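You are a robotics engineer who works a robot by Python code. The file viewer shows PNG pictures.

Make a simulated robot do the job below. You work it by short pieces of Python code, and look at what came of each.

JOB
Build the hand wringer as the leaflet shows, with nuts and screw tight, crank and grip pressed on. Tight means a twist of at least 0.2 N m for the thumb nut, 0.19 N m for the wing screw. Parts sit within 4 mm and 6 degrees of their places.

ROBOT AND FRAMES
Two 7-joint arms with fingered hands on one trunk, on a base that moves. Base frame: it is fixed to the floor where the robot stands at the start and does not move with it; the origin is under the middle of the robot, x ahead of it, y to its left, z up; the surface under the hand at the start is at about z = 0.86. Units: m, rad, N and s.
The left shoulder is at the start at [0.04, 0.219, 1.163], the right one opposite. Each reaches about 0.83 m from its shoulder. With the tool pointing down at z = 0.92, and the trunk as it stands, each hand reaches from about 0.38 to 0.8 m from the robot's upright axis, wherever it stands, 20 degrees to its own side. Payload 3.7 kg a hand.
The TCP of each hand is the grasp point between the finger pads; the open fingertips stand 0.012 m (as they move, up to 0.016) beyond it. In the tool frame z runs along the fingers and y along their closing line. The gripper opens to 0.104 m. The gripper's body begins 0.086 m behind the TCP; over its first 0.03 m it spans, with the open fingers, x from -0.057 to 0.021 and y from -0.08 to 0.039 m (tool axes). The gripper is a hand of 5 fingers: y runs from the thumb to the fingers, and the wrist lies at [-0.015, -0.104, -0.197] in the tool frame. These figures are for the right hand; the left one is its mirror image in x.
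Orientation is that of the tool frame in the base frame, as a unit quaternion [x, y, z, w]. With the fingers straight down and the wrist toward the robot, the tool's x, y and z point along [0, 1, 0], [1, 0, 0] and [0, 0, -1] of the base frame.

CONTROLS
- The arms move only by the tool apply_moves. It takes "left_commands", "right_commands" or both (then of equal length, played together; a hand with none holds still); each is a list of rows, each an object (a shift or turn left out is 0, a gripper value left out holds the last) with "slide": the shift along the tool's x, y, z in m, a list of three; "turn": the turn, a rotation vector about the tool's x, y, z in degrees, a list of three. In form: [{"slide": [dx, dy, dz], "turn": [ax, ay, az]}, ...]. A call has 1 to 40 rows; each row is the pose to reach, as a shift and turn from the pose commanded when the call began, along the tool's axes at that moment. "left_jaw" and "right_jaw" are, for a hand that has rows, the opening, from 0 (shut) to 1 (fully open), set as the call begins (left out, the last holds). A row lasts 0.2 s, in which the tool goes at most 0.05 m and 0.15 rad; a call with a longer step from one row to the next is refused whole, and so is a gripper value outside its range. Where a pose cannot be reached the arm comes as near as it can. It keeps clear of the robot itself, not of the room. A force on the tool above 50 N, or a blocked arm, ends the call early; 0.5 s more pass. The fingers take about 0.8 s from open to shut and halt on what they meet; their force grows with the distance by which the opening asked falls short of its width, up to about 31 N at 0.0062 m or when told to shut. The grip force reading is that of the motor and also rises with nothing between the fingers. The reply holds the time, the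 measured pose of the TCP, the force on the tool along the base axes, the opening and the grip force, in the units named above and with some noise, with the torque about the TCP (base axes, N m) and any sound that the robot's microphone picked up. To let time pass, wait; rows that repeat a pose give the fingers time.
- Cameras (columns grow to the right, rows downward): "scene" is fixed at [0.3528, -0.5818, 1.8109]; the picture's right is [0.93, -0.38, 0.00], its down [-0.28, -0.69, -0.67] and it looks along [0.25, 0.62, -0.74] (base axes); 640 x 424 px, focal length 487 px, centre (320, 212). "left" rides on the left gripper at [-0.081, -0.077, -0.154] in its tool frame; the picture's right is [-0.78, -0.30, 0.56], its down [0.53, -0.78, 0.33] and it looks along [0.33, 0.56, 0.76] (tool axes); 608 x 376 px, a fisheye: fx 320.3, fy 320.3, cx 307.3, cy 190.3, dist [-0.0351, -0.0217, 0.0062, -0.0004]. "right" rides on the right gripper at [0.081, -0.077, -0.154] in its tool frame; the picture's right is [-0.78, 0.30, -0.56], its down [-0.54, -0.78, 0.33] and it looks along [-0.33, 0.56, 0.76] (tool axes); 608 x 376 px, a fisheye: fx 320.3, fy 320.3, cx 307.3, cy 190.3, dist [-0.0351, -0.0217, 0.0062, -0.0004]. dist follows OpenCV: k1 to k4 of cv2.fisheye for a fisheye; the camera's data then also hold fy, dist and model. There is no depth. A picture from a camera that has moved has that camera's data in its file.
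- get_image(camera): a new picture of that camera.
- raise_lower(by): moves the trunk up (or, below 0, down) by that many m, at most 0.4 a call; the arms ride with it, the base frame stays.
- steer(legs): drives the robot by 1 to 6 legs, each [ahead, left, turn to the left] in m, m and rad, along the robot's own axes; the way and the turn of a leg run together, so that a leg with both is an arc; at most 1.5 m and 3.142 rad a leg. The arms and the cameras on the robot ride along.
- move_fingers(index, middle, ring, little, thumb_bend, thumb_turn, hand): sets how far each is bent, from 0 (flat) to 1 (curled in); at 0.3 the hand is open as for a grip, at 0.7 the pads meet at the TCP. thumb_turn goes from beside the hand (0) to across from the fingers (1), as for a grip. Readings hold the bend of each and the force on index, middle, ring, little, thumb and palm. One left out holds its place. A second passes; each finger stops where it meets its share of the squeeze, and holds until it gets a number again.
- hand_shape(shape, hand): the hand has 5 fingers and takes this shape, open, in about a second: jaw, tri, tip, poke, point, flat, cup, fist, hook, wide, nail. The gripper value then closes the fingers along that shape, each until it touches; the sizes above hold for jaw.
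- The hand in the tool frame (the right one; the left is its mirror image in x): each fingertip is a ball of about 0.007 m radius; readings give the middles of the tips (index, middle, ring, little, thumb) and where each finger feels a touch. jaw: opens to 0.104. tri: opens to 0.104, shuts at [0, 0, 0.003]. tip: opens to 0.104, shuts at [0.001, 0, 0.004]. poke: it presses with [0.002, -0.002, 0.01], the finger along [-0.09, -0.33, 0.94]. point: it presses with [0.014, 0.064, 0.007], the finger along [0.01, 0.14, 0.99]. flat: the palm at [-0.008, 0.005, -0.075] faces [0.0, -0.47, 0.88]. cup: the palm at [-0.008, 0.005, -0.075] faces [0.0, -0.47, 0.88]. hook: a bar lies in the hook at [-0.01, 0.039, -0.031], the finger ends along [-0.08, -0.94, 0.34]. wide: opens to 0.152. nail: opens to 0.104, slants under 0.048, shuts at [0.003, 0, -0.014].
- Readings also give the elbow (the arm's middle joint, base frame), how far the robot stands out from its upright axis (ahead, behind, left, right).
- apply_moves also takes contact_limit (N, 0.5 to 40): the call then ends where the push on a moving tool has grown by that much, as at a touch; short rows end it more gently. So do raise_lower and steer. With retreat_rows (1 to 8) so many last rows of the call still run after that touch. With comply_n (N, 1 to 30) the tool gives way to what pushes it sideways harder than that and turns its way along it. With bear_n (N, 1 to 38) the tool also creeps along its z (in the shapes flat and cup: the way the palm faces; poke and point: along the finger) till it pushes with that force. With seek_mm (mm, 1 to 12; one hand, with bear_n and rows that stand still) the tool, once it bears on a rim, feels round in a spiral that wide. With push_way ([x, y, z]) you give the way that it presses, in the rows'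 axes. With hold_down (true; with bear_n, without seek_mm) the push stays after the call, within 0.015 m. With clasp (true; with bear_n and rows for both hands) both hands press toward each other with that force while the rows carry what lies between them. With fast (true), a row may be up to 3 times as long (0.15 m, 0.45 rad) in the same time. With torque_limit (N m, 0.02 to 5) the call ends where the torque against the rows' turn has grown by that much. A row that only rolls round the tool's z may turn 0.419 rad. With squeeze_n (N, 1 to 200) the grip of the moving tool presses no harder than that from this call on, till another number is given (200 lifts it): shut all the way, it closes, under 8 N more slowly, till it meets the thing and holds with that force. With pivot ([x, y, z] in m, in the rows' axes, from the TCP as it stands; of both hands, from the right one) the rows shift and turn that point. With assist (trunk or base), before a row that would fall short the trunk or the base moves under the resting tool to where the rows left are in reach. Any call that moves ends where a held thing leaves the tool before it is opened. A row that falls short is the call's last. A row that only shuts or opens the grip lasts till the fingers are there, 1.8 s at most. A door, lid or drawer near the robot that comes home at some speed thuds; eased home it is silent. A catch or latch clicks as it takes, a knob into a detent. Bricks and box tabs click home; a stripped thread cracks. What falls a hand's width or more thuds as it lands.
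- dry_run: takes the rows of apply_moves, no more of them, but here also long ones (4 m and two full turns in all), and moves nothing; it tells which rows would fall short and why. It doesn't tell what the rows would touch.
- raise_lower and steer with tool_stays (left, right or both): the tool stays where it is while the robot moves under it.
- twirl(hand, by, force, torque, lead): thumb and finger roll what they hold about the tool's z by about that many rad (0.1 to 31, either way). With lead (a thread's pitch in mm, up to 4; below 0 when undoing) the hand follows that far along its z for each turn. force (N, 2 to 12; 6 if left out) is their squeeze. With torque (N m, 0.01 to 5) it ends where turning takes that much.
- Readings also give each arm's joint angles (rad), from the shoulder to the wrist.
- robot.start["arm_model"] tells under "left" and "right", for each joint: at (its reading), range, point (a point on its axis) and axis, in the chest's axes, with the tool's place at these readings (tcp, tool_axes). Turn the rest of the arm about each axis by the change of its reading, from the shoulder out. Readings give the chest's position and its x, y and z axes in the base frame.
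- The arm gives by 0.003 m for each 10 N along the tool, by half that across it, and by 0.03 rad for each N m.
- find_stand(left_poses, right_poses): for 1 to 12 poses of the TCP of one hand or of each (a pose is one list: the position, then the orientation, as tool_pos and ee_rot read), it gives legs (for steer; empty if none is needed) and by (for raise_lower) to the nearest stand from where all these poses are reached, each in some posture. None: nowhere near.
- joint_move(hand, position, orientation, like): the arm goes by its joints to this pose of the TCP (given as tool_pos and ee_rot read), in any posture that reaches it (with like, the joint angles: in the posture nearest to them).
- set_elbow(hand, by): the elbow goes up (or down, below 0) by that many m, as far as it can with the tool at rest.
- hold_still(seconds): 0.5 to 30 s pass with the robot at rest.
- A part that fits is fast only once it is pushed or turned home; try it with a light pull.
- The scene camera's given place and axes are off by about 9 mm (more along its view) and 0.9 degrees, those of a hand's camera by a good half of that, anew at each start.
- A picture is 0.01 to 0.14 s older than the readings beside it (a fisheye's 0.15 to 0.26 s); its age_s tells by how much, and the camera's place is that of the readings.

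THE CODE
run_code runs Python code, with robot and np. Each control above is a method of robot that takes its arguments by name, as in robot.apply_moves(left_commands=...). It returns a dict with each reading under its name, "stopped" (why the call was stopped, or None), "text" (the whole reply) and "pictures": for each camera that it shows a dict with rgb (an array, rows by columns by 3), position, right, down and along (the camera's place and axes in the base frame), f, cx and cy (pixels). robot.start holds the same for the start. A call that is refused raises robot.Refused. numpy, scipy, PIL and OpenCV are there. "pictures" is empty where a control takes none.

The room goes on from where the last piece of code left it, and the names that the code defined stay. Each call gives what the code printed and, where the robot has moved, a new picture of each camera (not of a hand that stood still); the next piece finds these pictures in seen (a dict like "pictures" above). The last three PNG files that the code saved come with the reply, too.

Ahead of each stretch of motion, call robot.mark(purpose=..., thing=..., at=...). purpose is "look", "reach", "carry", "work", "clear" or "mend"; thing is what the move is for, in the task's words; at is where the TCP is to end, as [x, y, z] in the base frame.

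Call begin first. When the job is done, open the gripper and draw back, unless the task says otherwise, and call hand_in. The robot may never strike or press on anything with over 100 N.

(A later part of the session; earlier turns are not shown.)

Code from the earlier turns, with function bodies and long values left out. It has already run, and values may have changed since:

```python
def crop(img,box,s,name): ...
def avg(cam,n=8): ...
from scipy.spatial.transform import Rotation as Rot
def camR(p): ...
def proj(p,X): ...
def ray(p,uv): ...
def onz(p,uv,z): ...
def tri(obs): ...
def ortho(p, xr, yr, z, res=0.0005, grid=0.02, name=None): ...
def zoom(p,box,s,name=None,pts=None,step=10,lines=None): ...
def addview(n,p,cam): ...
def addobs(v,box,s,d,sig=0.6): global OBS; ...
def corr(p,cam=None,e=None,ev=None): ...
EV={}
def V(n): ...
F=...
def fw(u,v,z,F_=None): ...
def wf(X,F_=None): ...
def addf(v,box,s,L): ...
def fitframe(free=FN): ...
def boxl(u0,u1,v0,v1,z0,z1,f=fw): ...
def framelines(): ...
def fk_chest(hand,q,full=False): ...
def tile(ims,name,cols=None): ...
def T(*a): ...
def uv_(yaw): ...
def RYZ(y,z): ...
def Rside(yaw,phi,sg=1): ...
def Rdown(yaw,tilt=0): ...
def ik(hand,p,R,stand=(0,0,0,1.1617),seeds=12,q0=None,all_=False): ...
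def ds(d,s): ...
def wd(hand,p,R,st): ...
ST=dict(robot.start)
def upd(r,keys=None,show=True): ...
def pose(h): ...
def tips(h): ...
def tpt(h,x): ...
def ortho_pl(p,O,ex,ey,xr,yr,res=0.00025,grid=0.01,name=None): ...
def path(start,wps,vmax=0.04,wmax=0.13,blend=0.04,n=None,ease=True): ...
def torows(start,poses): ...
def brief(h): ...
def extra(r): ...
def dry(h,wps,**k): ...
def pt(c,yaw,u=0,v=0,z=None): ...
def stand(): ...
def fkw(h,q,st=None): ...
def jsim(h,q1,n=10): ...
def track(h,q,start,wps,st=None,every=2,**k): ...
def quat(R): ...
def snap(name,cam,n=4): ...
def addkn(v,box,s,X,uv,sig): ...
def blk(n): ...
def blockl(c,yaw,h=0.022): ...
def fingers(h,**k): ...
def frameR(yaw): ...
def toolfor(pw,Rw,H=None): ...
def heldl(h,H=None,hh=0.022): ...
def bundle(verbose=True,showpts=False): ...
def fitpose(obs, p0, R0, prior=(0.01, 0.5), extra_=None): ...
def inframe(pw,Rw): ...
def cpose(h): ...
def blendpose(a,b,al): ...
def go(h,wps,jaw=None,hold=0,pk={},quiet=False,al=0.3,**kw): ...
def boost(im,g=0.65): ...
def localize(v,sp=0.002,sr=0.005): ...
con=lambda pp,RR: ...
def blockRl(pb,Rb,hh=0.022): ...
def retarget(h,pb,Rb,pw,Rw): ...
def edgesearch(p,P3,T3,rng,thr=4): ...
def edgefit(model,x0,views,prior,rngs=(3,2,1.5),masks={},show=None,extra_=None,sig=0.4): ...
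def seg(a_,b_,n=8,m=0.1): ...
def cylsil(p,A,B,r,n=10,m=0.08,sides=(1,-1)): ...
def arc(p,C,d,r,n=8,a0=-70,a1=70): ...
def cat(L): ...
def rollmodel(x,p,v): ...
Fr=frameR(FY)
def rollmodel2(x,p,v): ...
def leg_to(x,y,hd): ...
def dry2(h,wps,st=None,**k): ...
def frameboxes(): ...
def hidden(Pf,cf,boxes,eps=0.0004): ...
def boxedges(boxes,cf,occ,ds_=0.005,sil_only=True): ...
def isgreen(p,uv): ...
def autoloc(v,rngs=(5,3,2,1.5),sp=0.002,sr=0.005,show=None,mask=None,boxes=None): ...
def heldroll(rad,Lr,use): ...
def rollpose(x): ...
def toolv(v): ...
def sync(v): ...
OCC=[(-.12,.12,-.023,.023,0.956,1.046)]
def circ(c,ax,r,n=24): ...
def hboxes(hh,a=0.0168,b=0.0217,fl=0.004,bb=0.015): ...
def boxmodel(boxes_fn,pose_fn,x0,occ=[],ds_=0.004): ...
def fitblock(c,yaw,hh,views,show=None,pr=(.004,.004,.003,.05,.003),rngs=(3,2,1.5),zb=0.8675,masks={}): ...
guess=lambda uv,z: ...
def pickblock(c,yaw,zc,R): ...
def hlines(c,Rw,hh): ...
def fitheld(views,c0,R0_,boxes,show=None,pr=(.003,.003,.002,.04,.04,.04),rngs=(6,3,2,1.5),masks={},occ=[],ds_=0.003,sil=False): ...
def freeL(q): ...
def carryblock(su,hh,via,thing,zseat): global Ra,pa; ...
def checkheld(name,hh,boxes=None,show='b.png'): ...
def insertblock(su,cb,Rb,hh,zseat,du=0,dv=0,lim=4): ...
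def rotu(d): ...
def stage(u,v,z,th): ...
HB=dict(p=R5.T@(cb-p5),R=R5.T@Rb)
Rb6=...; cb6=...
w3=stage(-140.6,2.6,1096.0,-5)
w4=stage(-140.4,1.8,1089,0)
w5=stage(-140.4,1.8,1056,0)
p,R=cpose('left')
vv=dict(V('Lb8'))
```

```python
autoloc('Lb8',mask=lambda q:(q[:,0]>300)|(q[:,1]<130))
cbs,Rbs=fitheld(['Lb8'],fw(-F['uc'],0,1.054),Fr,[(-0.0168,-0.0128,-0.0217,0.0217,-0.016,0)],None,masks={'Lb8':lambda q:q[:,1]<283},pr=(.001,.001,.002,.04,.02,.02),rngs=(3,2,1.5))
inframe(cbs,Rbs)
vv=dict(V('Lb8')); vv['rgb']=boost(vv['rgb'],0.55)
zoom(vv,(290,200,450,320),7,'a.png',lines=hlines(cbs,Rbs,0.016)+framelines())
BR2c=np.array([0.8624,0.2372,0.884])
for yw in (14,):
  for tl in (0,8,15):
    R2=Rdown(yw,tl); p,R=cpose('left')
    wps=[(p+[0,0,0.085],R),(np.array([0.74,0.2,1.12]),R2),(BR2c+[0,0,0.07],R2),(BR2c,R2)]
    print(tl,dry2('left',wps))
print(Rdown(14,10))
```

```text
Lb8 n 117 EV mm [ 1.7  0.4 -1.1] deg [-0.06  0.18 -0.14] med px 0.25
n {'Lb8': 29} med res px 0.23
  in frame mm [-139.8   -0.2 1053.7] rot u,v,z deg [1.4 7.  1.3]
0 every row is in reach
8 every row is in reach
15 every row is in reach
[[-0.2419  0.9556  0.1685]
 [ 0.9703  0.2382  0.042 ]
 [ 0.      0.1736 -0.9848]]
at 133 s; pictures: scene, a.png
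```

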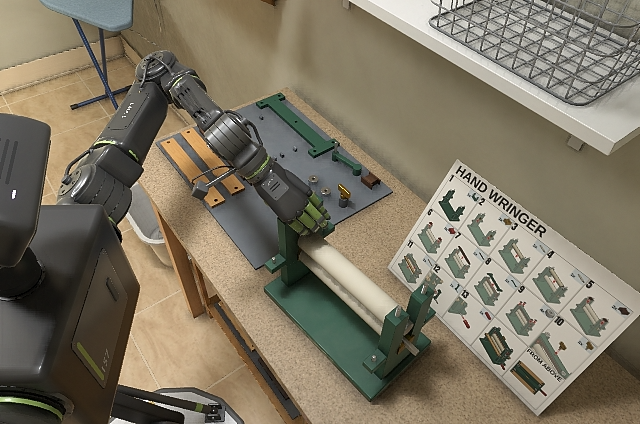

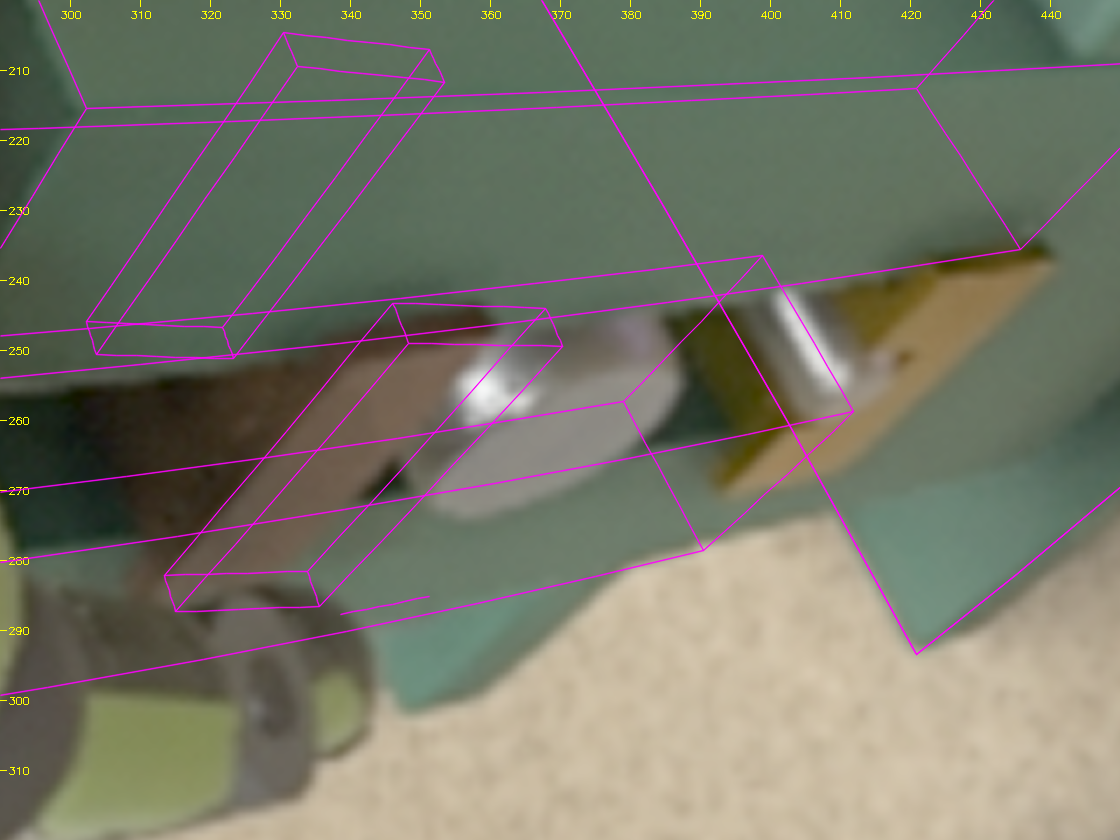

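```python
bx=(290,200)
ob=[('Lb8',bx,7,np.array(l)/1000,uv) for l,uv in [((-16.8,-21.7,0),(345,372)),((-12.8,-21.7,0),(325,338)),((-16.8,-21.7,-16),(495,335)),((-12.8,-21.7,-16),(478,303)),((-16.8,21.7,0),(150,603)),((-12.8,21.7,0),(130,575))]]
cbs,Rbs=fitpose(ob,fw(-F['uc'],0,1.054),Fr,prior=(0.004,0.2),extra_=lambda c,R:[(wf(c)[0]+F['uc'])/0.0005,wf(c)[1]/0.0007,*( (Fr.T@Rot.from_matrix(R@Fr.T).as_rotvec())[1:]/0.02)])
inframe(cbs,Rbs)
L=hlines(cbs,Rbs,0.016)
for uu in (-0.160,):
    cir=[fw(uu,0.015*np.cos(t),1.023+0.015*np.sin(t)) for t in np.linspace(0,2*np.pi,25)]
    L+=list(zip(cir[:-1],cir[1:]))
zoom(vv,(290,200,450,320),7,'a.png',lines=L)
```

```text
res [-0.6 -0.1 -0.6 -1.6  1.1  1.   0.5 -0.4 -0.4  1.4  0.5 -0.2]
  in frame mm [-139.7    0.3 1060.2] rot u,v,z deg [-4.4 -0.9 -1.6]
at 133 s; pictures: a.png
```

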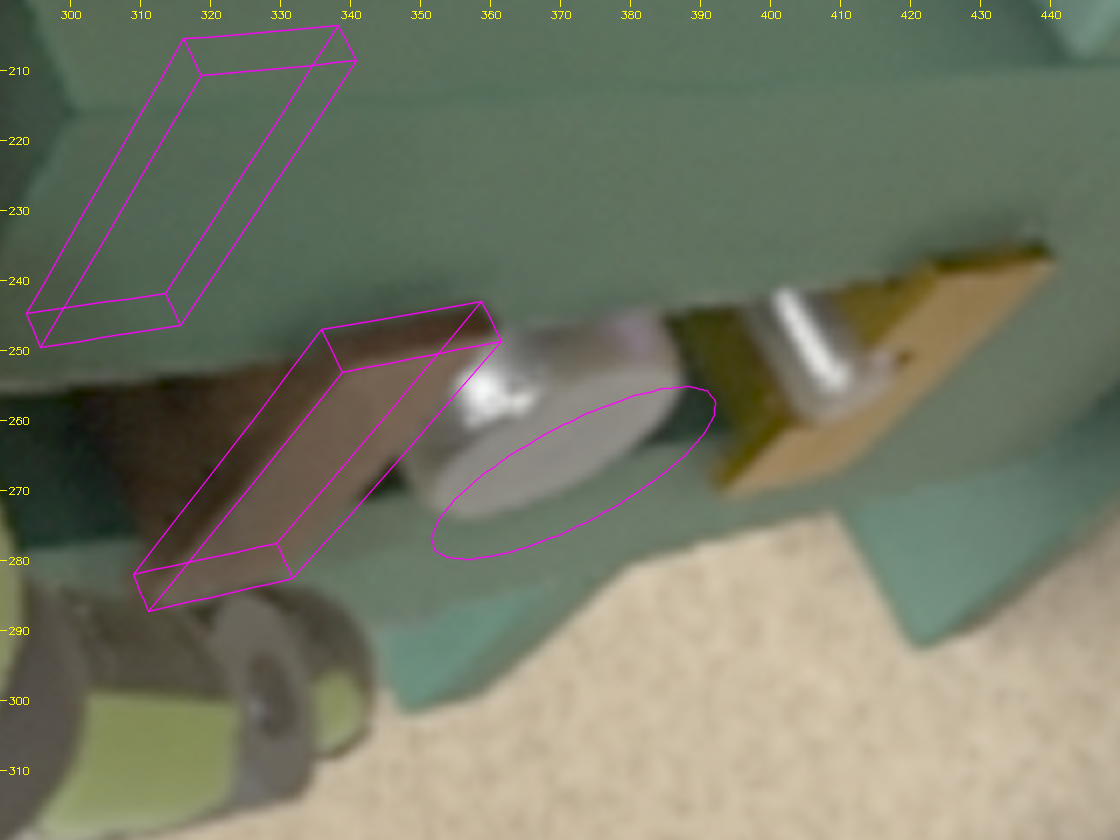

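```python
p,R=cpose('left')
robot.mark(purpose='clear',thing='brown block',at=[float(t) for t in p+[0,0,0.085]])
r=go('left',[(p+[0,0,0.085],R)],pk=dict(vmax=0.025),contact_limit=None) if False else go('left',[(p+[0,0,0.085],R)],pk=dict(vmax=0.025))
snap('Lb9','left'); snap('Rb9','right',6); snap('Sb9','scene',6)
EV['Rb9']=EV['R17'].copy(); EV['Sb9']=EV['S14'].copy()
autoloc('Lb9',mask=lambda q:(q[:,0]>345)|(q[:,1]<130))
def bz(n,c,w,s,name,g=0.6,**k):
    vv=dict(V(n)); vv['rgb']=boost(vv['rgb'],g); q=proj(vv,np.array(c)[None])[0]
    bx=(int(q[0]-w),int(q[1]-w),int(q[0]+w),int(q[1]+w)); zoom(vv,bx,s,name,**k); return bx
print(bz('Lb9',fw(-0.14,0,1.05),60,8,'a.png'),bz('Rb9',fw(-0.14,0,1.05),35,13,'b.png'),bz('Sb9',fw(-0.14,0,1.05),35,13,'c.png'))
```

```text
>> left joints allow a turn about the tool's z of: [3.316, -0.873]
left t 134.2 p [0.5783, 0.0295, 1.147] F [0.1, -0.1, -0.1] M [0.01, 0.03, 0.0] w 0.0369 ff [0.1, 0.0, 0.0, 0.1, 0.1, 0.0] q [2.302, 1.265, -1.695, 2.258, 1.637, -1.264, -0.063]
  err mm [ 0.8  3.  -0.1] deg [ 0. -0.  0.]
Lb9 n 154 EV mm [ 0.6  2.6 -0.4] deg [-0.42  0.31 -0.06] med px 0.26
(351, 175, 471, 295) (322, -17, 392, 52) (265, 188, 335, 258)
at 134 s; pictures: scene, left, a.png, b.png, c.png
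```

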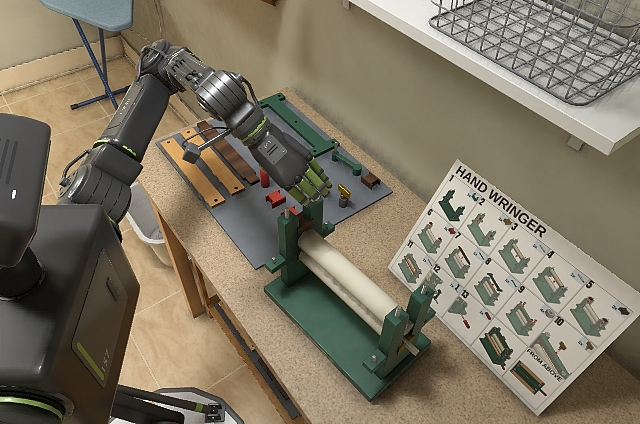

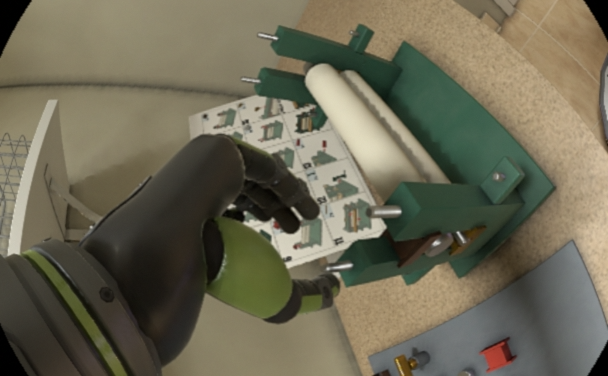

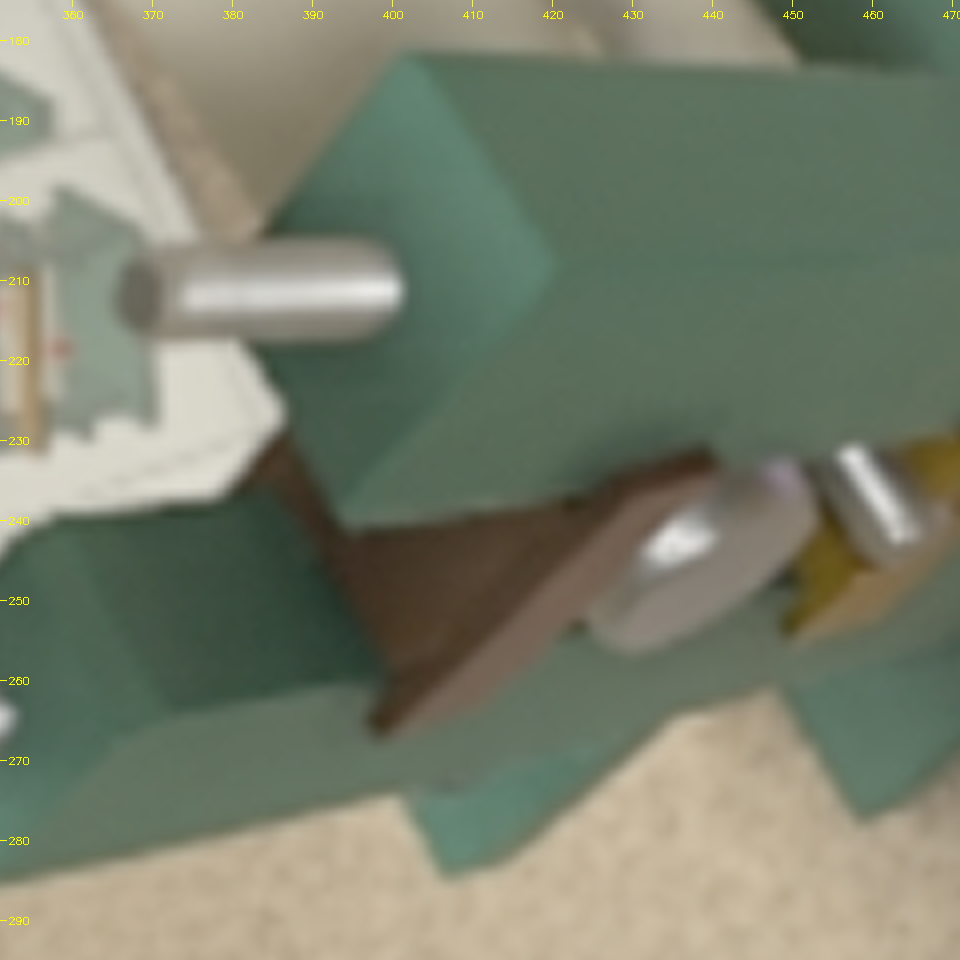

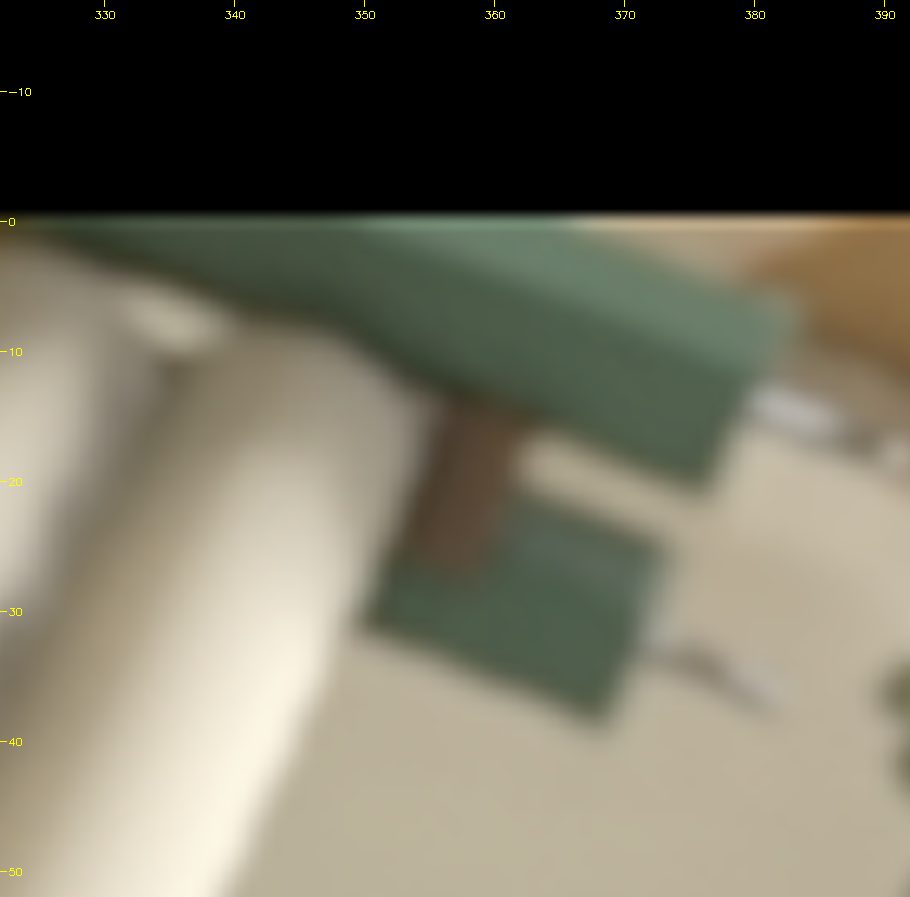

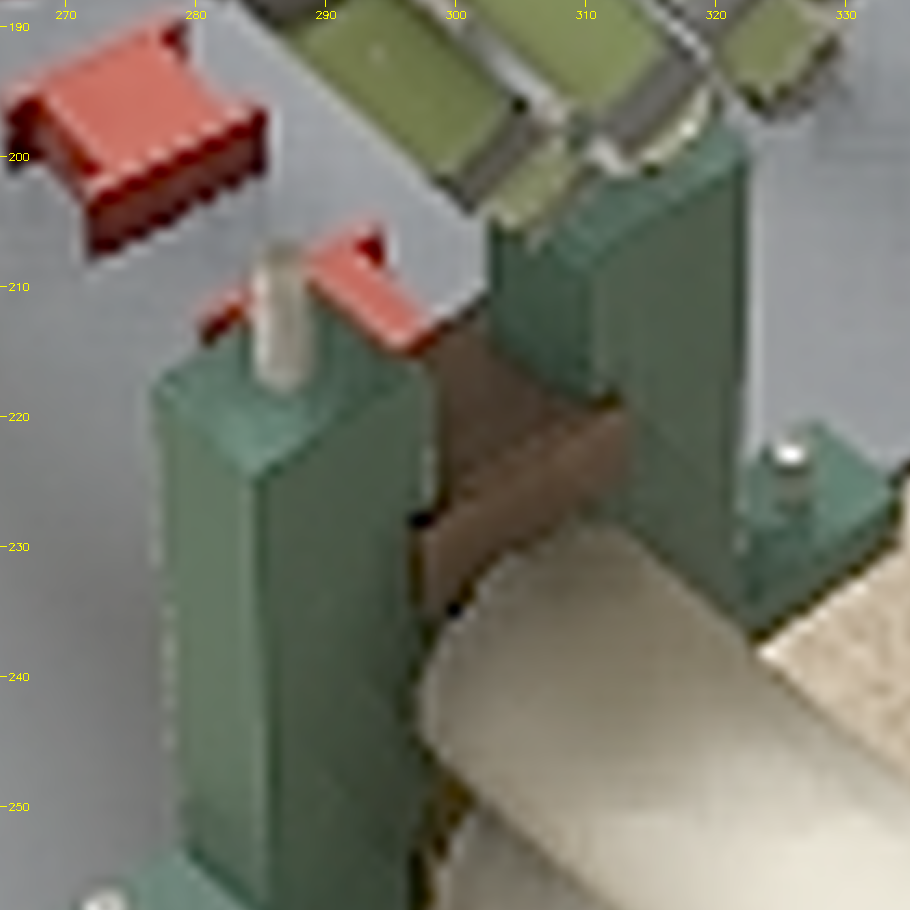

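```python
def pair(names,c,w,s,name,lines=None,g=0.6):
    ims=[]
    for n in names:
        vv=dict(V(n)); vv['rgb']=boost(vv['rgb'],g); q=proj(vv,np.array(c)[None])[0]
        ims.append(zoom(vv,(int(q[0]-w),int(q[1]-w),int(q[0]+w),int(q[1]+w)),s,lines=lines))
    tile(ims,name)
for n in ['S19','S20','S21','S22']: EV.setdefault(n,EV['S14'].copy())
Lr=circ(fw(-0.12,0,1.023),Fr[:,0],0.0225)+circ(fw(0.12,0,1.023),Fr[:,0],0.0225)
pair(['S20','Sb9'],fw(-0.12,0,1.035),25,14,'a.png',Lr)
pair(['R20','Rb9'],fw(0.135,0,1.02),40,9,'b.png',Lr)
pair(['Lb9','Lb8'],fw(0.12,0,1.02),30,12,'c.png',Lr)
```

```text
at 134 s; pictures: a.png, b.png, c.png
```

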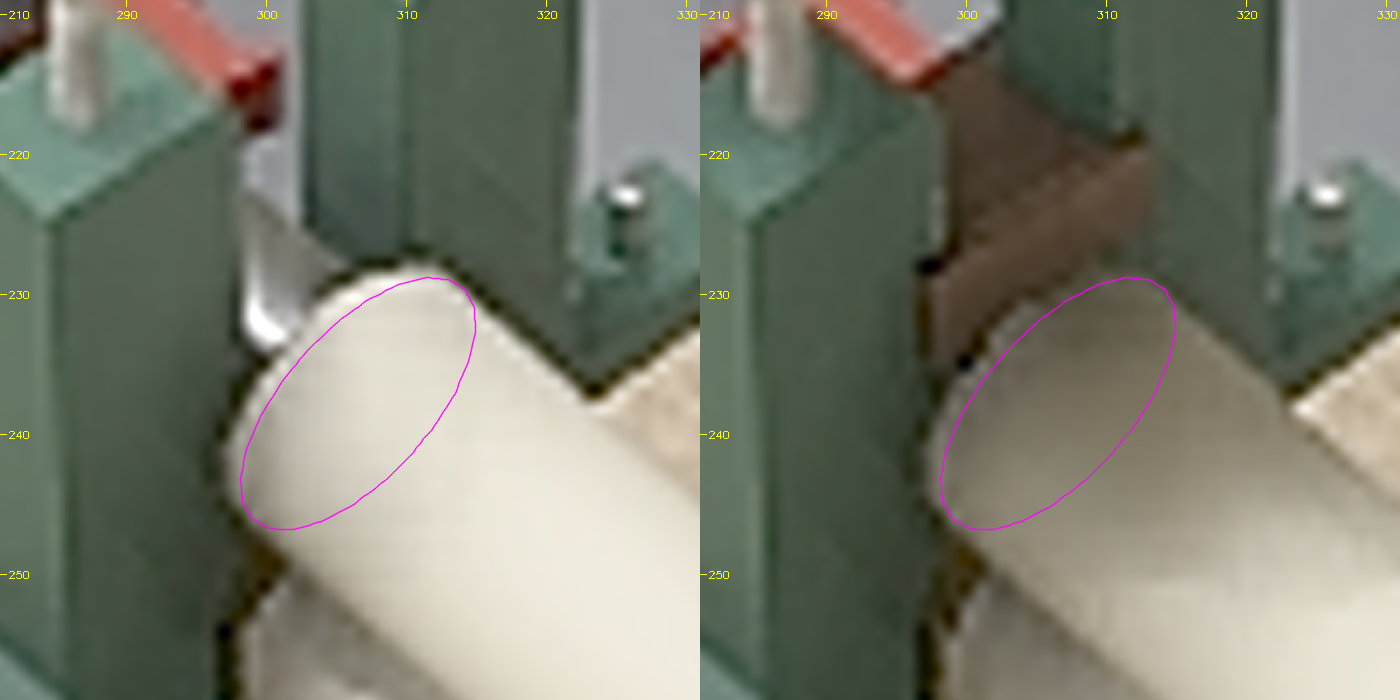

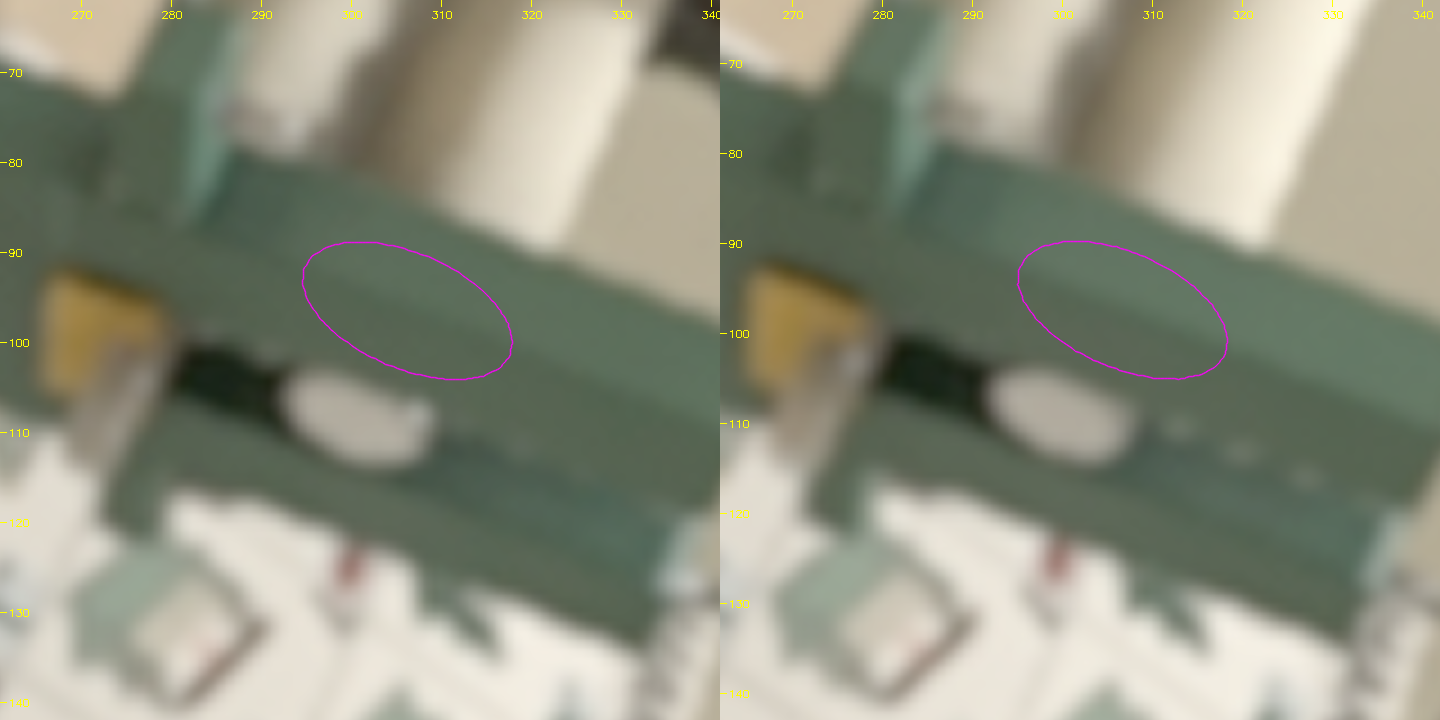

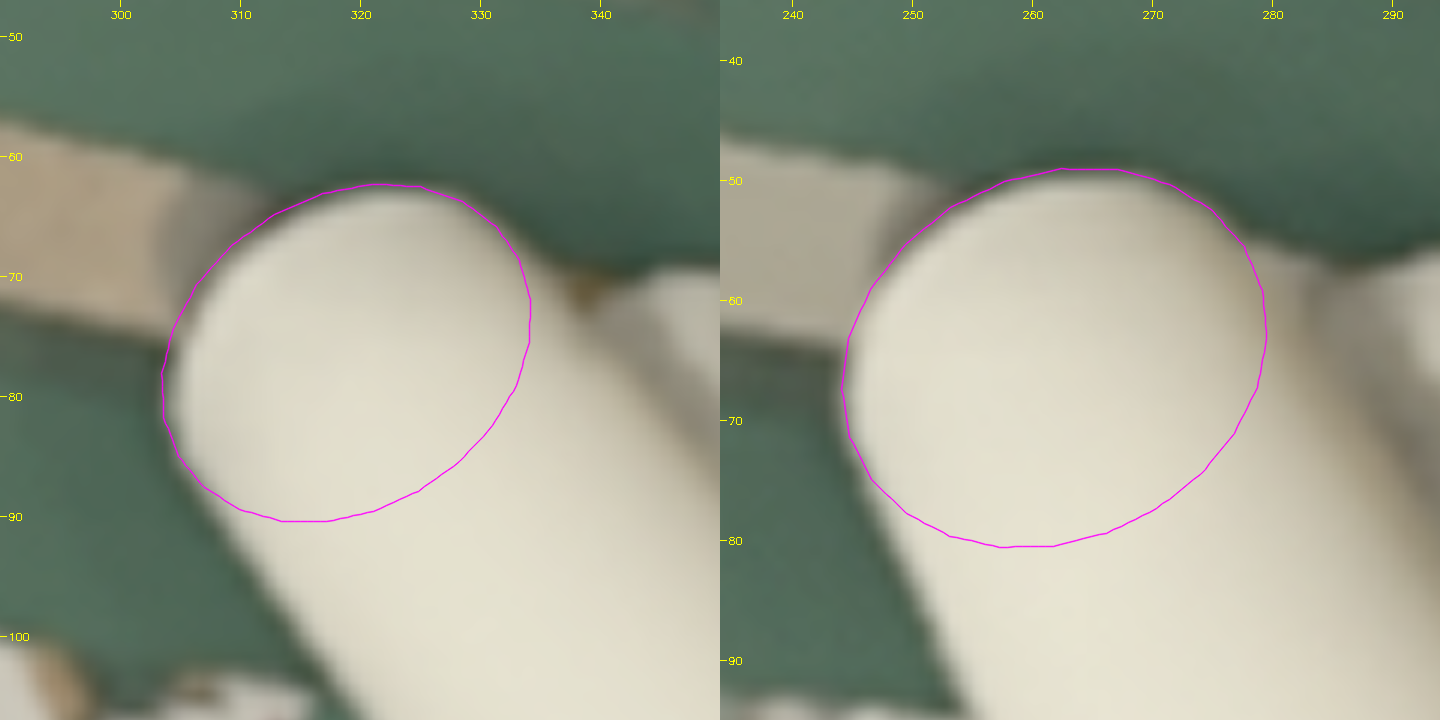

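```python
autoloc('Rb9',show=None)
def endm(x,p,v):
    t=np.radians(np.linspace(0,360,24,endpoint=False))[:,None]; e1,e2=Fr[:,1],Fr[:,2]
    return fw(x[0],x[1],x[2])+x[3]*(np.cos(t)*e1+np.sin(t)*e2),-np.sin(t)*e1+np.cos(t)*e2
xl=edgefit(endm,[-0.156,0,1.023,0.0135],['Lb8','Lb9','Lb5'],(.004,.001,.002,.002),rngs=(2.5,1.5),show='a.png'); print(xl*1000)
xr=edgefit(endm,[0.153,0,1.023,xl[3]],['Rb9'],(.004,.0007,.001,.0005),rngs=(2.5,1.5),show='b.png'); print(xr*1000)
ob=[('Lb9',(351,175),8,np.array(l)/1000,uv) for l,uv in [((-16.8,21.7,0),(380,742)),((-12.8,21.7,0),(363,715)),((-16.8,-21.7,-16),(722,472)),((-12.8,-21.7,-16),(705,443)),((-12.8,-21.7,0),(597,487)),((16.8,21.7,0),(222,497))][:5]]
ob+=[('Sb9',(265,188),13,np.array(l)/1000,uv) for l,uv in [((16.8,21.7,0),(628,405)),((16.8,-21.7,0),(425,532)),((16.8,-21.7,-16),(425,618)),((16.8,21.7,-16),(622,485))]]
cbs,Rbs=fitpose(ob,cbs,Rbs,prior=(0.004,0.2)); inframe(cbs,Rbs)
cbs,Rbs=fitheld(['Lb9','Sb9','Rb9'],cbs,Rbs,hboxes(0.016),'c.png',pr=(.001,.001,.002,.04,.04,.02),rngs=(1.5,1),occ=[(b_[0]+F['uc'],b_[1]+F['uc'],b_[2],b_[3],b_[4]-1.060,b_[5]-1.060) for b_ in frameboxes()+OCC]); inframe(cbs,Rbs)
```

```text
Rb9 n 119 EV mm [-2.6  0.1  0.8] deg [ 0.07 -0.1  -0.13] med px 0.17
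n {'Lb8': 23, 'Lb9': 20, 'Lb5': 19} med res px 0.17
[-156.7108   -0.9984 1024.0263   12.9585]
n {'Rb9': 24} med res px 0.11
[ 150.4648   -0.0547 1023.0517   13.6653]
res [ 0.2  1.4 -0.1  0.6  0.3  0.3 -0.5 -0.4  0.4 -2.1  1.6  1.  -1.  -0.1 -1.4 -1.5  1.7  0.4]
  in frame mm [-140.2    1.  1060.9] rot u,v,z deg [-6.2 -3.6 -1. ]
n {'Lb9': 49, 'Sb9': 30, 'Rb9': 13} med res px 0.16
  in frame mm [-140.3   -0.1 1061.8] rot u,v,z deg [-4.6 -3.3 -1. ]
at 134 s; pictures: a.png, b.png, c.png
```

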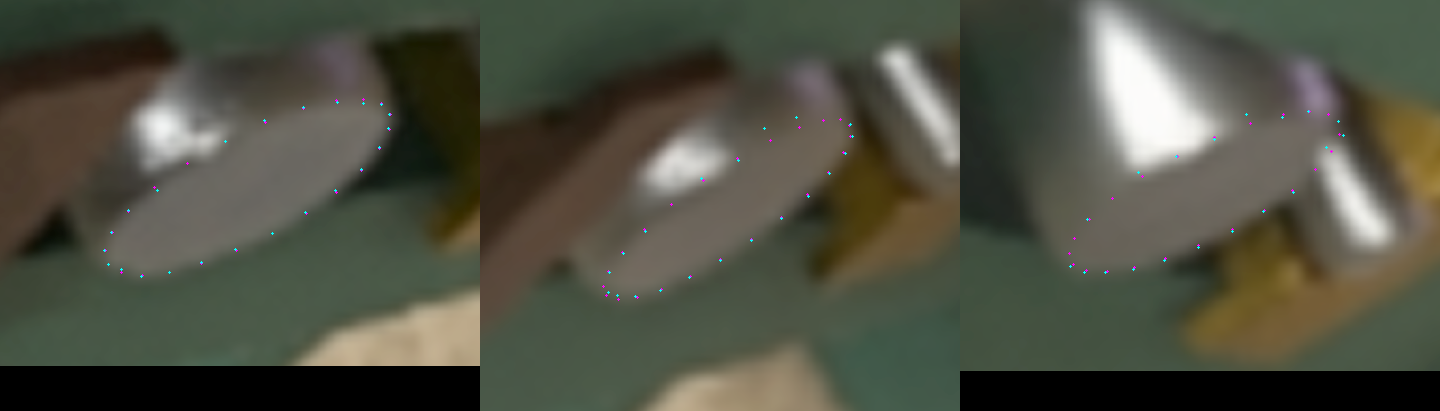

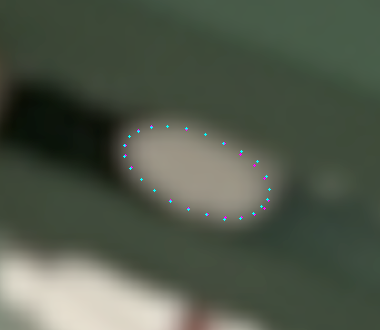

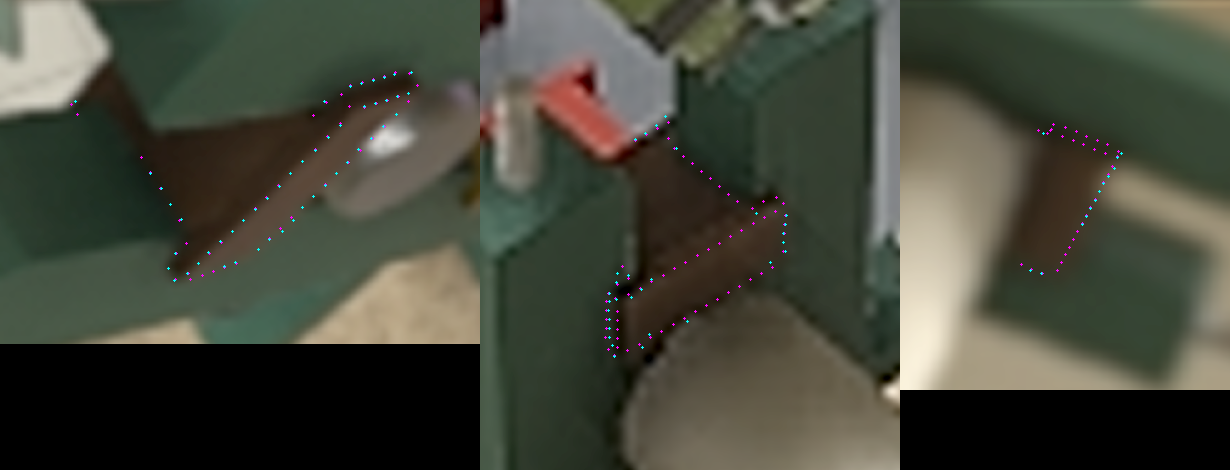

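```python
p,R=cpose('left'); Rr=Rdown(19,0)
g_=fw(-0.005,0,1.029)
wps=[(fw(-0.05,0,1.165),Rot.from_matrix([R,Rr]).mean(weights=[1,3]).as_matrix()),(fw(-0.005,0,1.11),Rr),(g_,Rr)]
print(dry2('left',wps))
robot.mark(purpose='mend',thing='upper roller',at=[float(t) for t in g_])
r=go('left',wps,jaw=0.66,pk=dict(vmax=0.035))
snap('Lb10','left'); autoloc('Lb10',show='a.png',mask=lambda q:(q[:,0]<250)|(q[:,1]<130))
print(np.round([wf(t)*1000 for t in tips('left')],1), np.round(wf(toolv('Lb10')[0])*1000,1))
```

```text
every row is in reach
  >> left joints allow a turn about the tool's z of: [4.363, -1.745]
left t 138.2 p [0.6247, -0.0995, 1.0299] F [0.7, -0.5, -0.5] M [-0.03, -0.01, -0.03] w 0.0681 ff [0.0, 0.0, 0.0, 0.0, 0.1, 0.0] q [2.065, 0.513, -1.95, 1.92, 1.349, -1.599, 2.03]
  err mm [1.1 0.4 0.9] deg [ 0.03 -0.16 -0.29]
Lb10 n 20 EV mm [-0.1 -1.1 -3.9] deg [-0.07  0.12 -0.07] med px 0.2
[[   1.3   41.3 1025.7]
 [ -15.8   42.2 1026.5]
 [ -33.1   41.8 1029.1]
 [ -47.6   44.6 1042.7]
 [  -5.   -40.8 1026.2]] [  -3.4    0.3 1026.7]
at 138 s; pictures: scene, left, a.png
```

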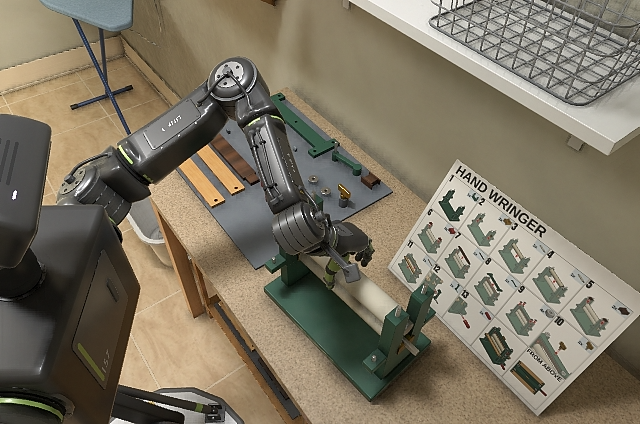

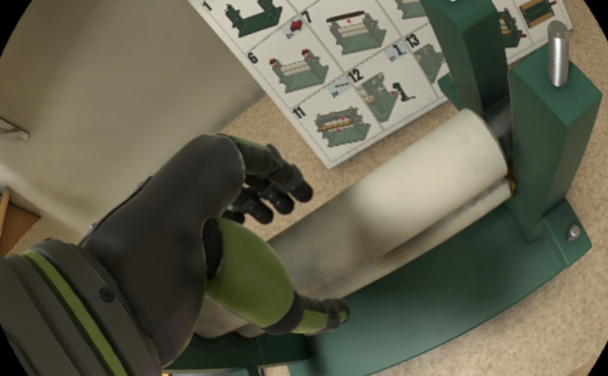

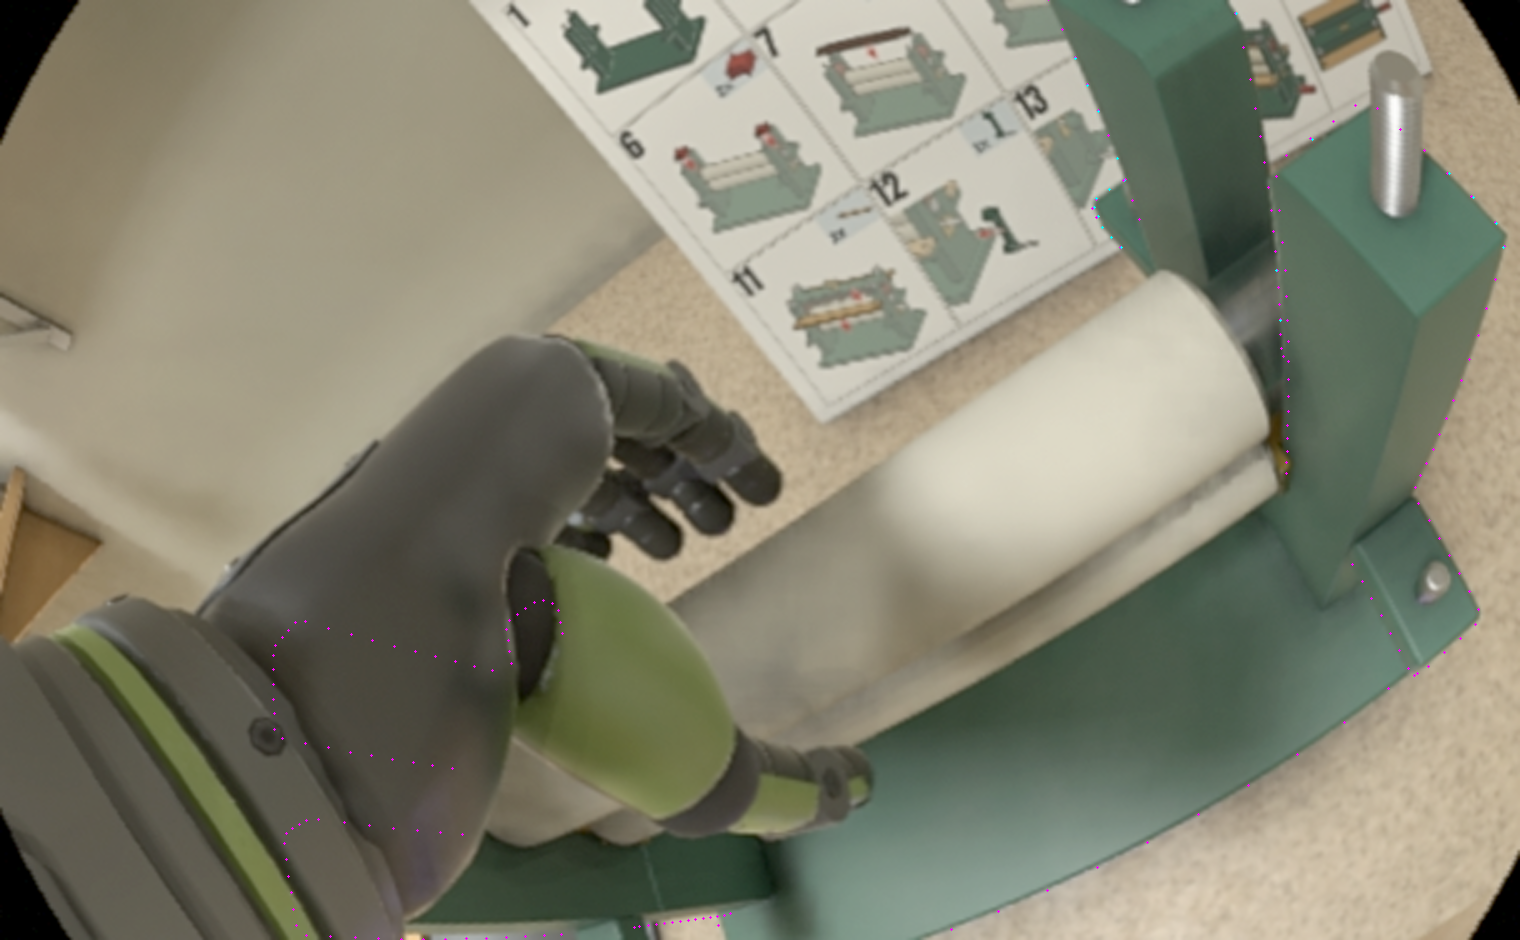

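```python
p,R=cpose('left')
robot.mark(purpose='mend',thing='upper roller',at=[float(t) for t in p+0.003*Fr[:,0]])
r=go('left',[(p,R)],jaw=0.0,hold=1,squeeze_n=9,al=0)
r=go('left',[(p+0.0032*Fr[:,0]+[0,0,0.0012],R)],pk=dict(vmax=0.0012,ease=False),hold=1,contact_limit=9,al=0)
print('F frame',np.round(Fr.T@np.array(ST['left_contact_force']),2),np.round(wf(pose('left')[0])*1000,1))
snap('Lb11','left'); autoloc('Lb11',mask=lambda q:(q[:,0]>350)); autoloc('Lb10',mask=lambda q:(q[:,0]>350))
snap('Rb11','right',6); EV['Rb11']=EV['Rb9'].copy(); autoloc('Rb11')
print(np.round(wf(toolv('Lb10')[0])*1000,1),np.round(wf(toolv('Lb11')[0])*1000,1))
Lr=circ(fw(0.12,0,1.0235),Fr[:,0],0.0225)+circ(fw(0.12,0,0.9785),Fr[:,0],0.0225)
pair(['Lb10','Lb11'],fw(0.12,0,1.01),55,6,'a.png',Lr)
xr=edgefit(endm,[0.153,0,1.023,xl[3]],['Rb11'],(.004,.0007,.001,.0005),rngs=(2.5,1.5)); print(xr*1000)
pair(['Rb9','Rb11'],fw(-0.12,0,1.05),25,14,'b.png')
```

```text
>> left_mean force: [0.65, 0.32, 0.44] | left_touch: [[-0.006, 0.0204, 0.0035], [0.0114, 0.0208, 0.0043], [0.0277, 0.0194, 0.0023], -, [0.0004, -0.0236, 0.0045]] | right_mean force: [0.08, 0.01, -0.22] | left joints allow a turn about the tool's z of: [4.363, -1.745]
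left t 140.3 p [0.6252, -0.0993, 1.0303] F [1.6, 0.8, 1.2] M [0.0, 0.03, -0.05] w 0.0378 ff [4.9, 2.9, 1.5, 0.1, 8.2, 0.1] q [2.066, 0.513, -1.95, 1.92, 1.349, -1.597, 2.028]
  err mm [1.2 0.5 1. ] deg [ 0.02 -0.11 -0.27]
  >> left_touch: [[-0.0065, 0.0223, 0.0037], [0.0105, 0.0208, 0.004], [0.0279, 0.0198, 0.0014], -, [0.0012, -0.0224, 0.0039]] | left joints allow a turn about the tool's z of: [4.363, -1.745]
left t 141.3 p [0.6256, -0.1006, 1.0296] F [-0.8, 4.2, -0.1] M [0.03, -0.02, -0.02] w 0.0373 ff [5.0, 3.1, 1.2, 0.1, 8.1, 0.0] q [2.063, 0.504, -1.948, 1.906, 1.353, -1.6, 2.025]
  err mm [ 0.6  2.2 -0.9] deg [ 0.13  0.23 -0.11]
F frame [-4.23  0.61 -0.1 ] [  -3.7    1.6 1029.6]
Lb11 n 48 EV mm [-1.9 -1.7 -2.7] deg [ 0.01 -0.09 -0.09] med px 0.14
Lb10 n 45 EV mm [-0.4 -0.8 -3.4] deg [-0.03  0.14 -0.18] med px 0.2
Rb11 n 109 EV mm [-1.8  0.6  0.2] deg [ 0.05 -0.01 -0.14] med px 0.14
[  -3.7    0.3 1027.3] [  -2.6    0.  1028.3]
n {'Rb11': 24} med res px 0.08
[ 150.8083   -0.052  1023.0258   13.6151]
at 141 s; pictures: scene, left, a.png, b.png
```

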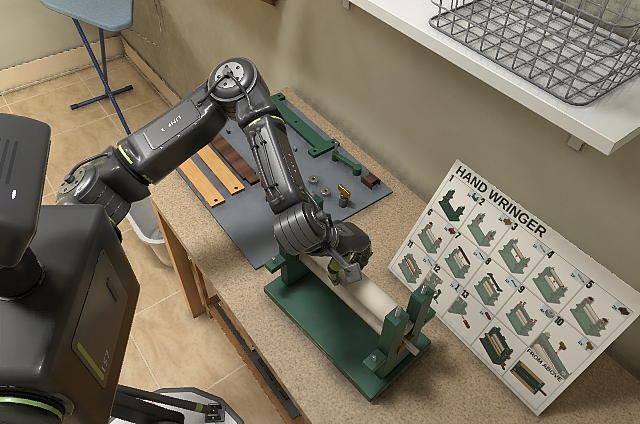

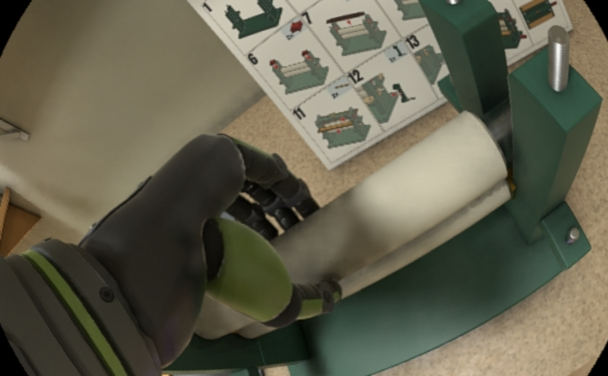

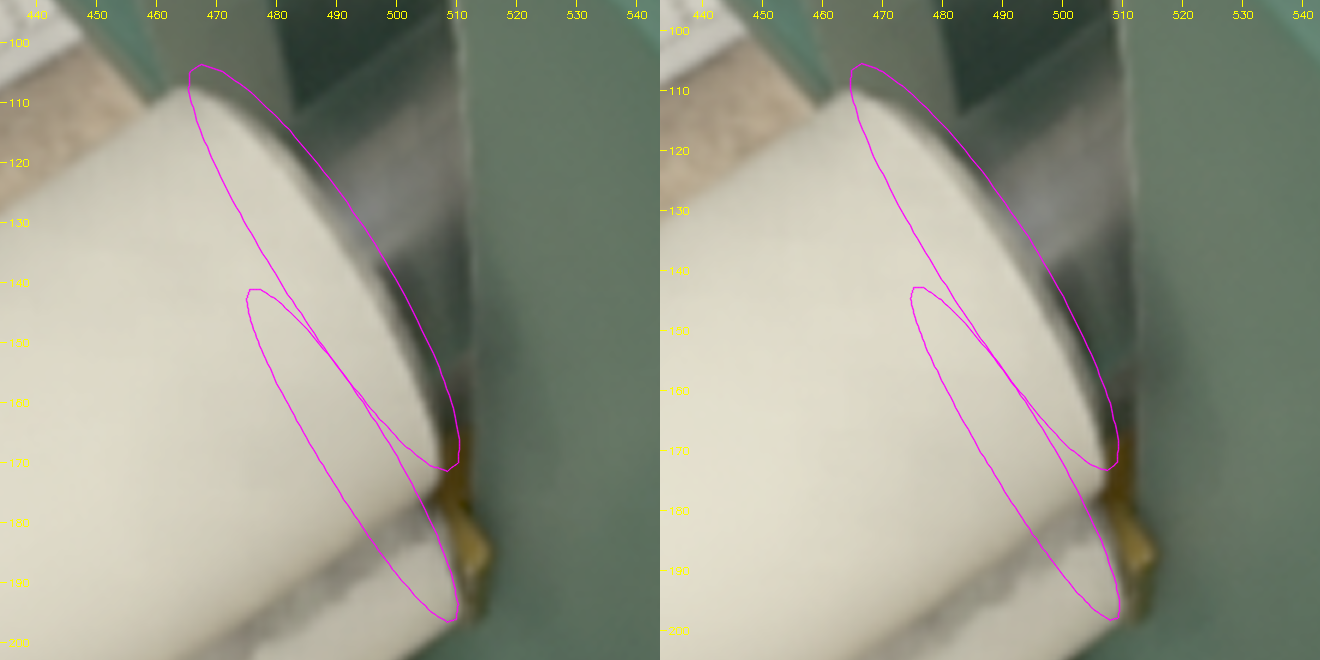

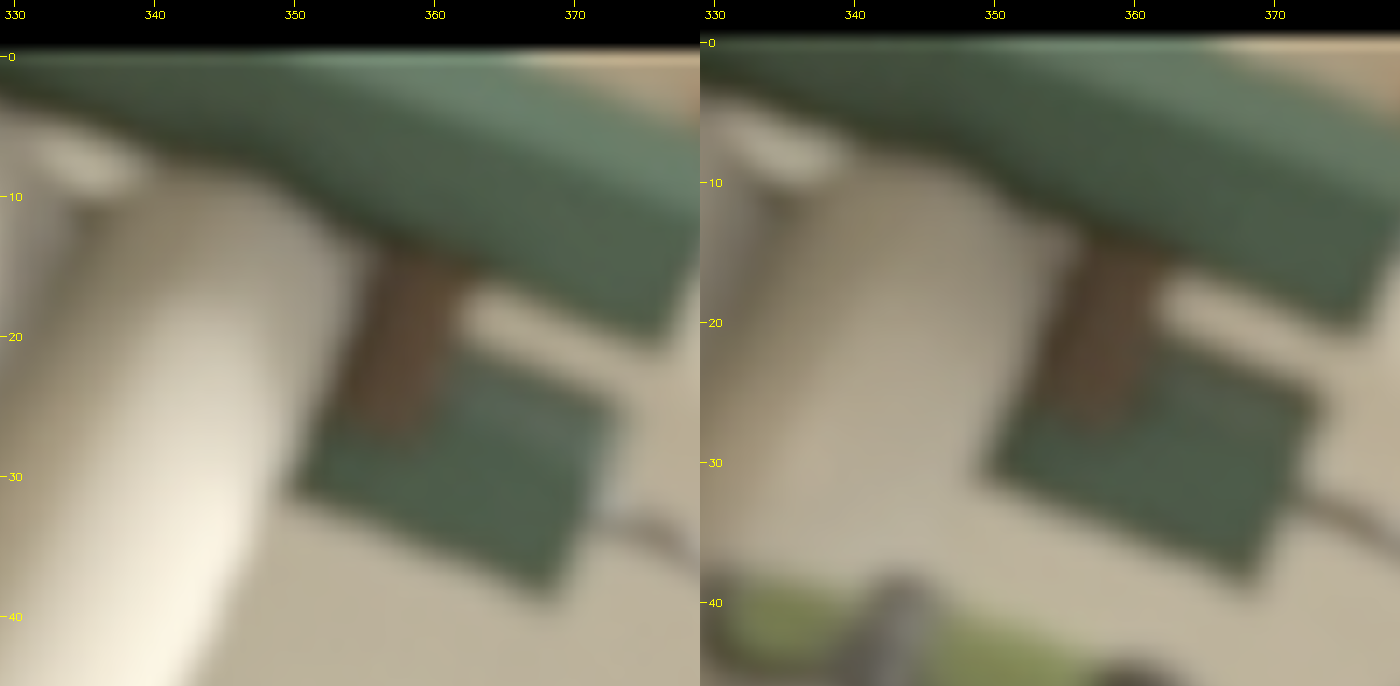

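```python
p,R=cpose('left')
robot.mark(purpose='mend',thing='upper roller',at=[float(t) for t in p+[0,0,0.003]])
r=go('left',[(p+[0,0,0.003],R)],pk=dict(vmax=0.001,ease=False),hold=1,contact_limit=9,al=0)
print('F frame',np.round(Fr.T@np.array(ST['left_contact_force']),2),np.round(wf(pose('left')[0])*1000,1))
def rollcheck(i):
    L_,R_='Lb%d'%i,'Rb%d'%i
    snap(L_,'left'); autoloc(L_,mask=lambda q:(q[:,0]>350))
    snap(R_,'right',6); EV[R_]=EV['Rb11'].copy(); autoloc(R_)
    print(np.round(wf(toolv(L_)[0])*1000,1))
    pair(['Lb10',L_],fw(0.12,0,1.01),55,6,'a.png',Lr)
    xr=edgefit(endm,[0.153,0,1.023,xl[3]],[R_],(.004,.0007,.001,.0005),rngs=(2.5,1.5)); print(xr*1000)
    pair(['Rb9',R_],fw(-0.12,0,1.05),25,14,'b.png')
rollcheck(12)
```

```text
>> left_touch: [[-0.0066, 0.0211, 0.0049], [0.0111, 0.0209, 0.0048], [0.0272, 0.0203, 0.0012], -, [0.0014, -0.0232, 0.0037]] | left joints allow a turn about the tool's z of: [4.363, -1.745]
left t 142.3 p [0.6262, -0.1012, 1.0303] F [-0.2, 4.1, -3.5] M [-0.01, -0.01, 0.07] w 0.037 ff [4.7, 2.9, 0.7, 0.0, 7.3, 0.0] q [2.063, 0.503, -1.946, 1.906, 1.356, -1.604, 2.025]
  err mm [ 1.2  1.6 -3.2] deg [0.29 0.26 0.05]
F frame [-3.94  1.14 -3.5 ] [  -2.9    2.  1030.3]
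Lb12 n 50 EV mm [-1.4 -1.  -2.6] deg [ 0.03  0.01 -0.15] med px 0.14
Rb12 n 107 EV mm [-1.9  0.2  0. ] deg [ 0.06 -0.01 -0.12] med px 0.12
[  -2.3    0.5 1028.5]
n {'Rb12': 22} med res px 0.07
[ 151.0718   -0.0522 1022.9639   13.7291]
at 142 s; pictures: scene, a.png, b.png
```

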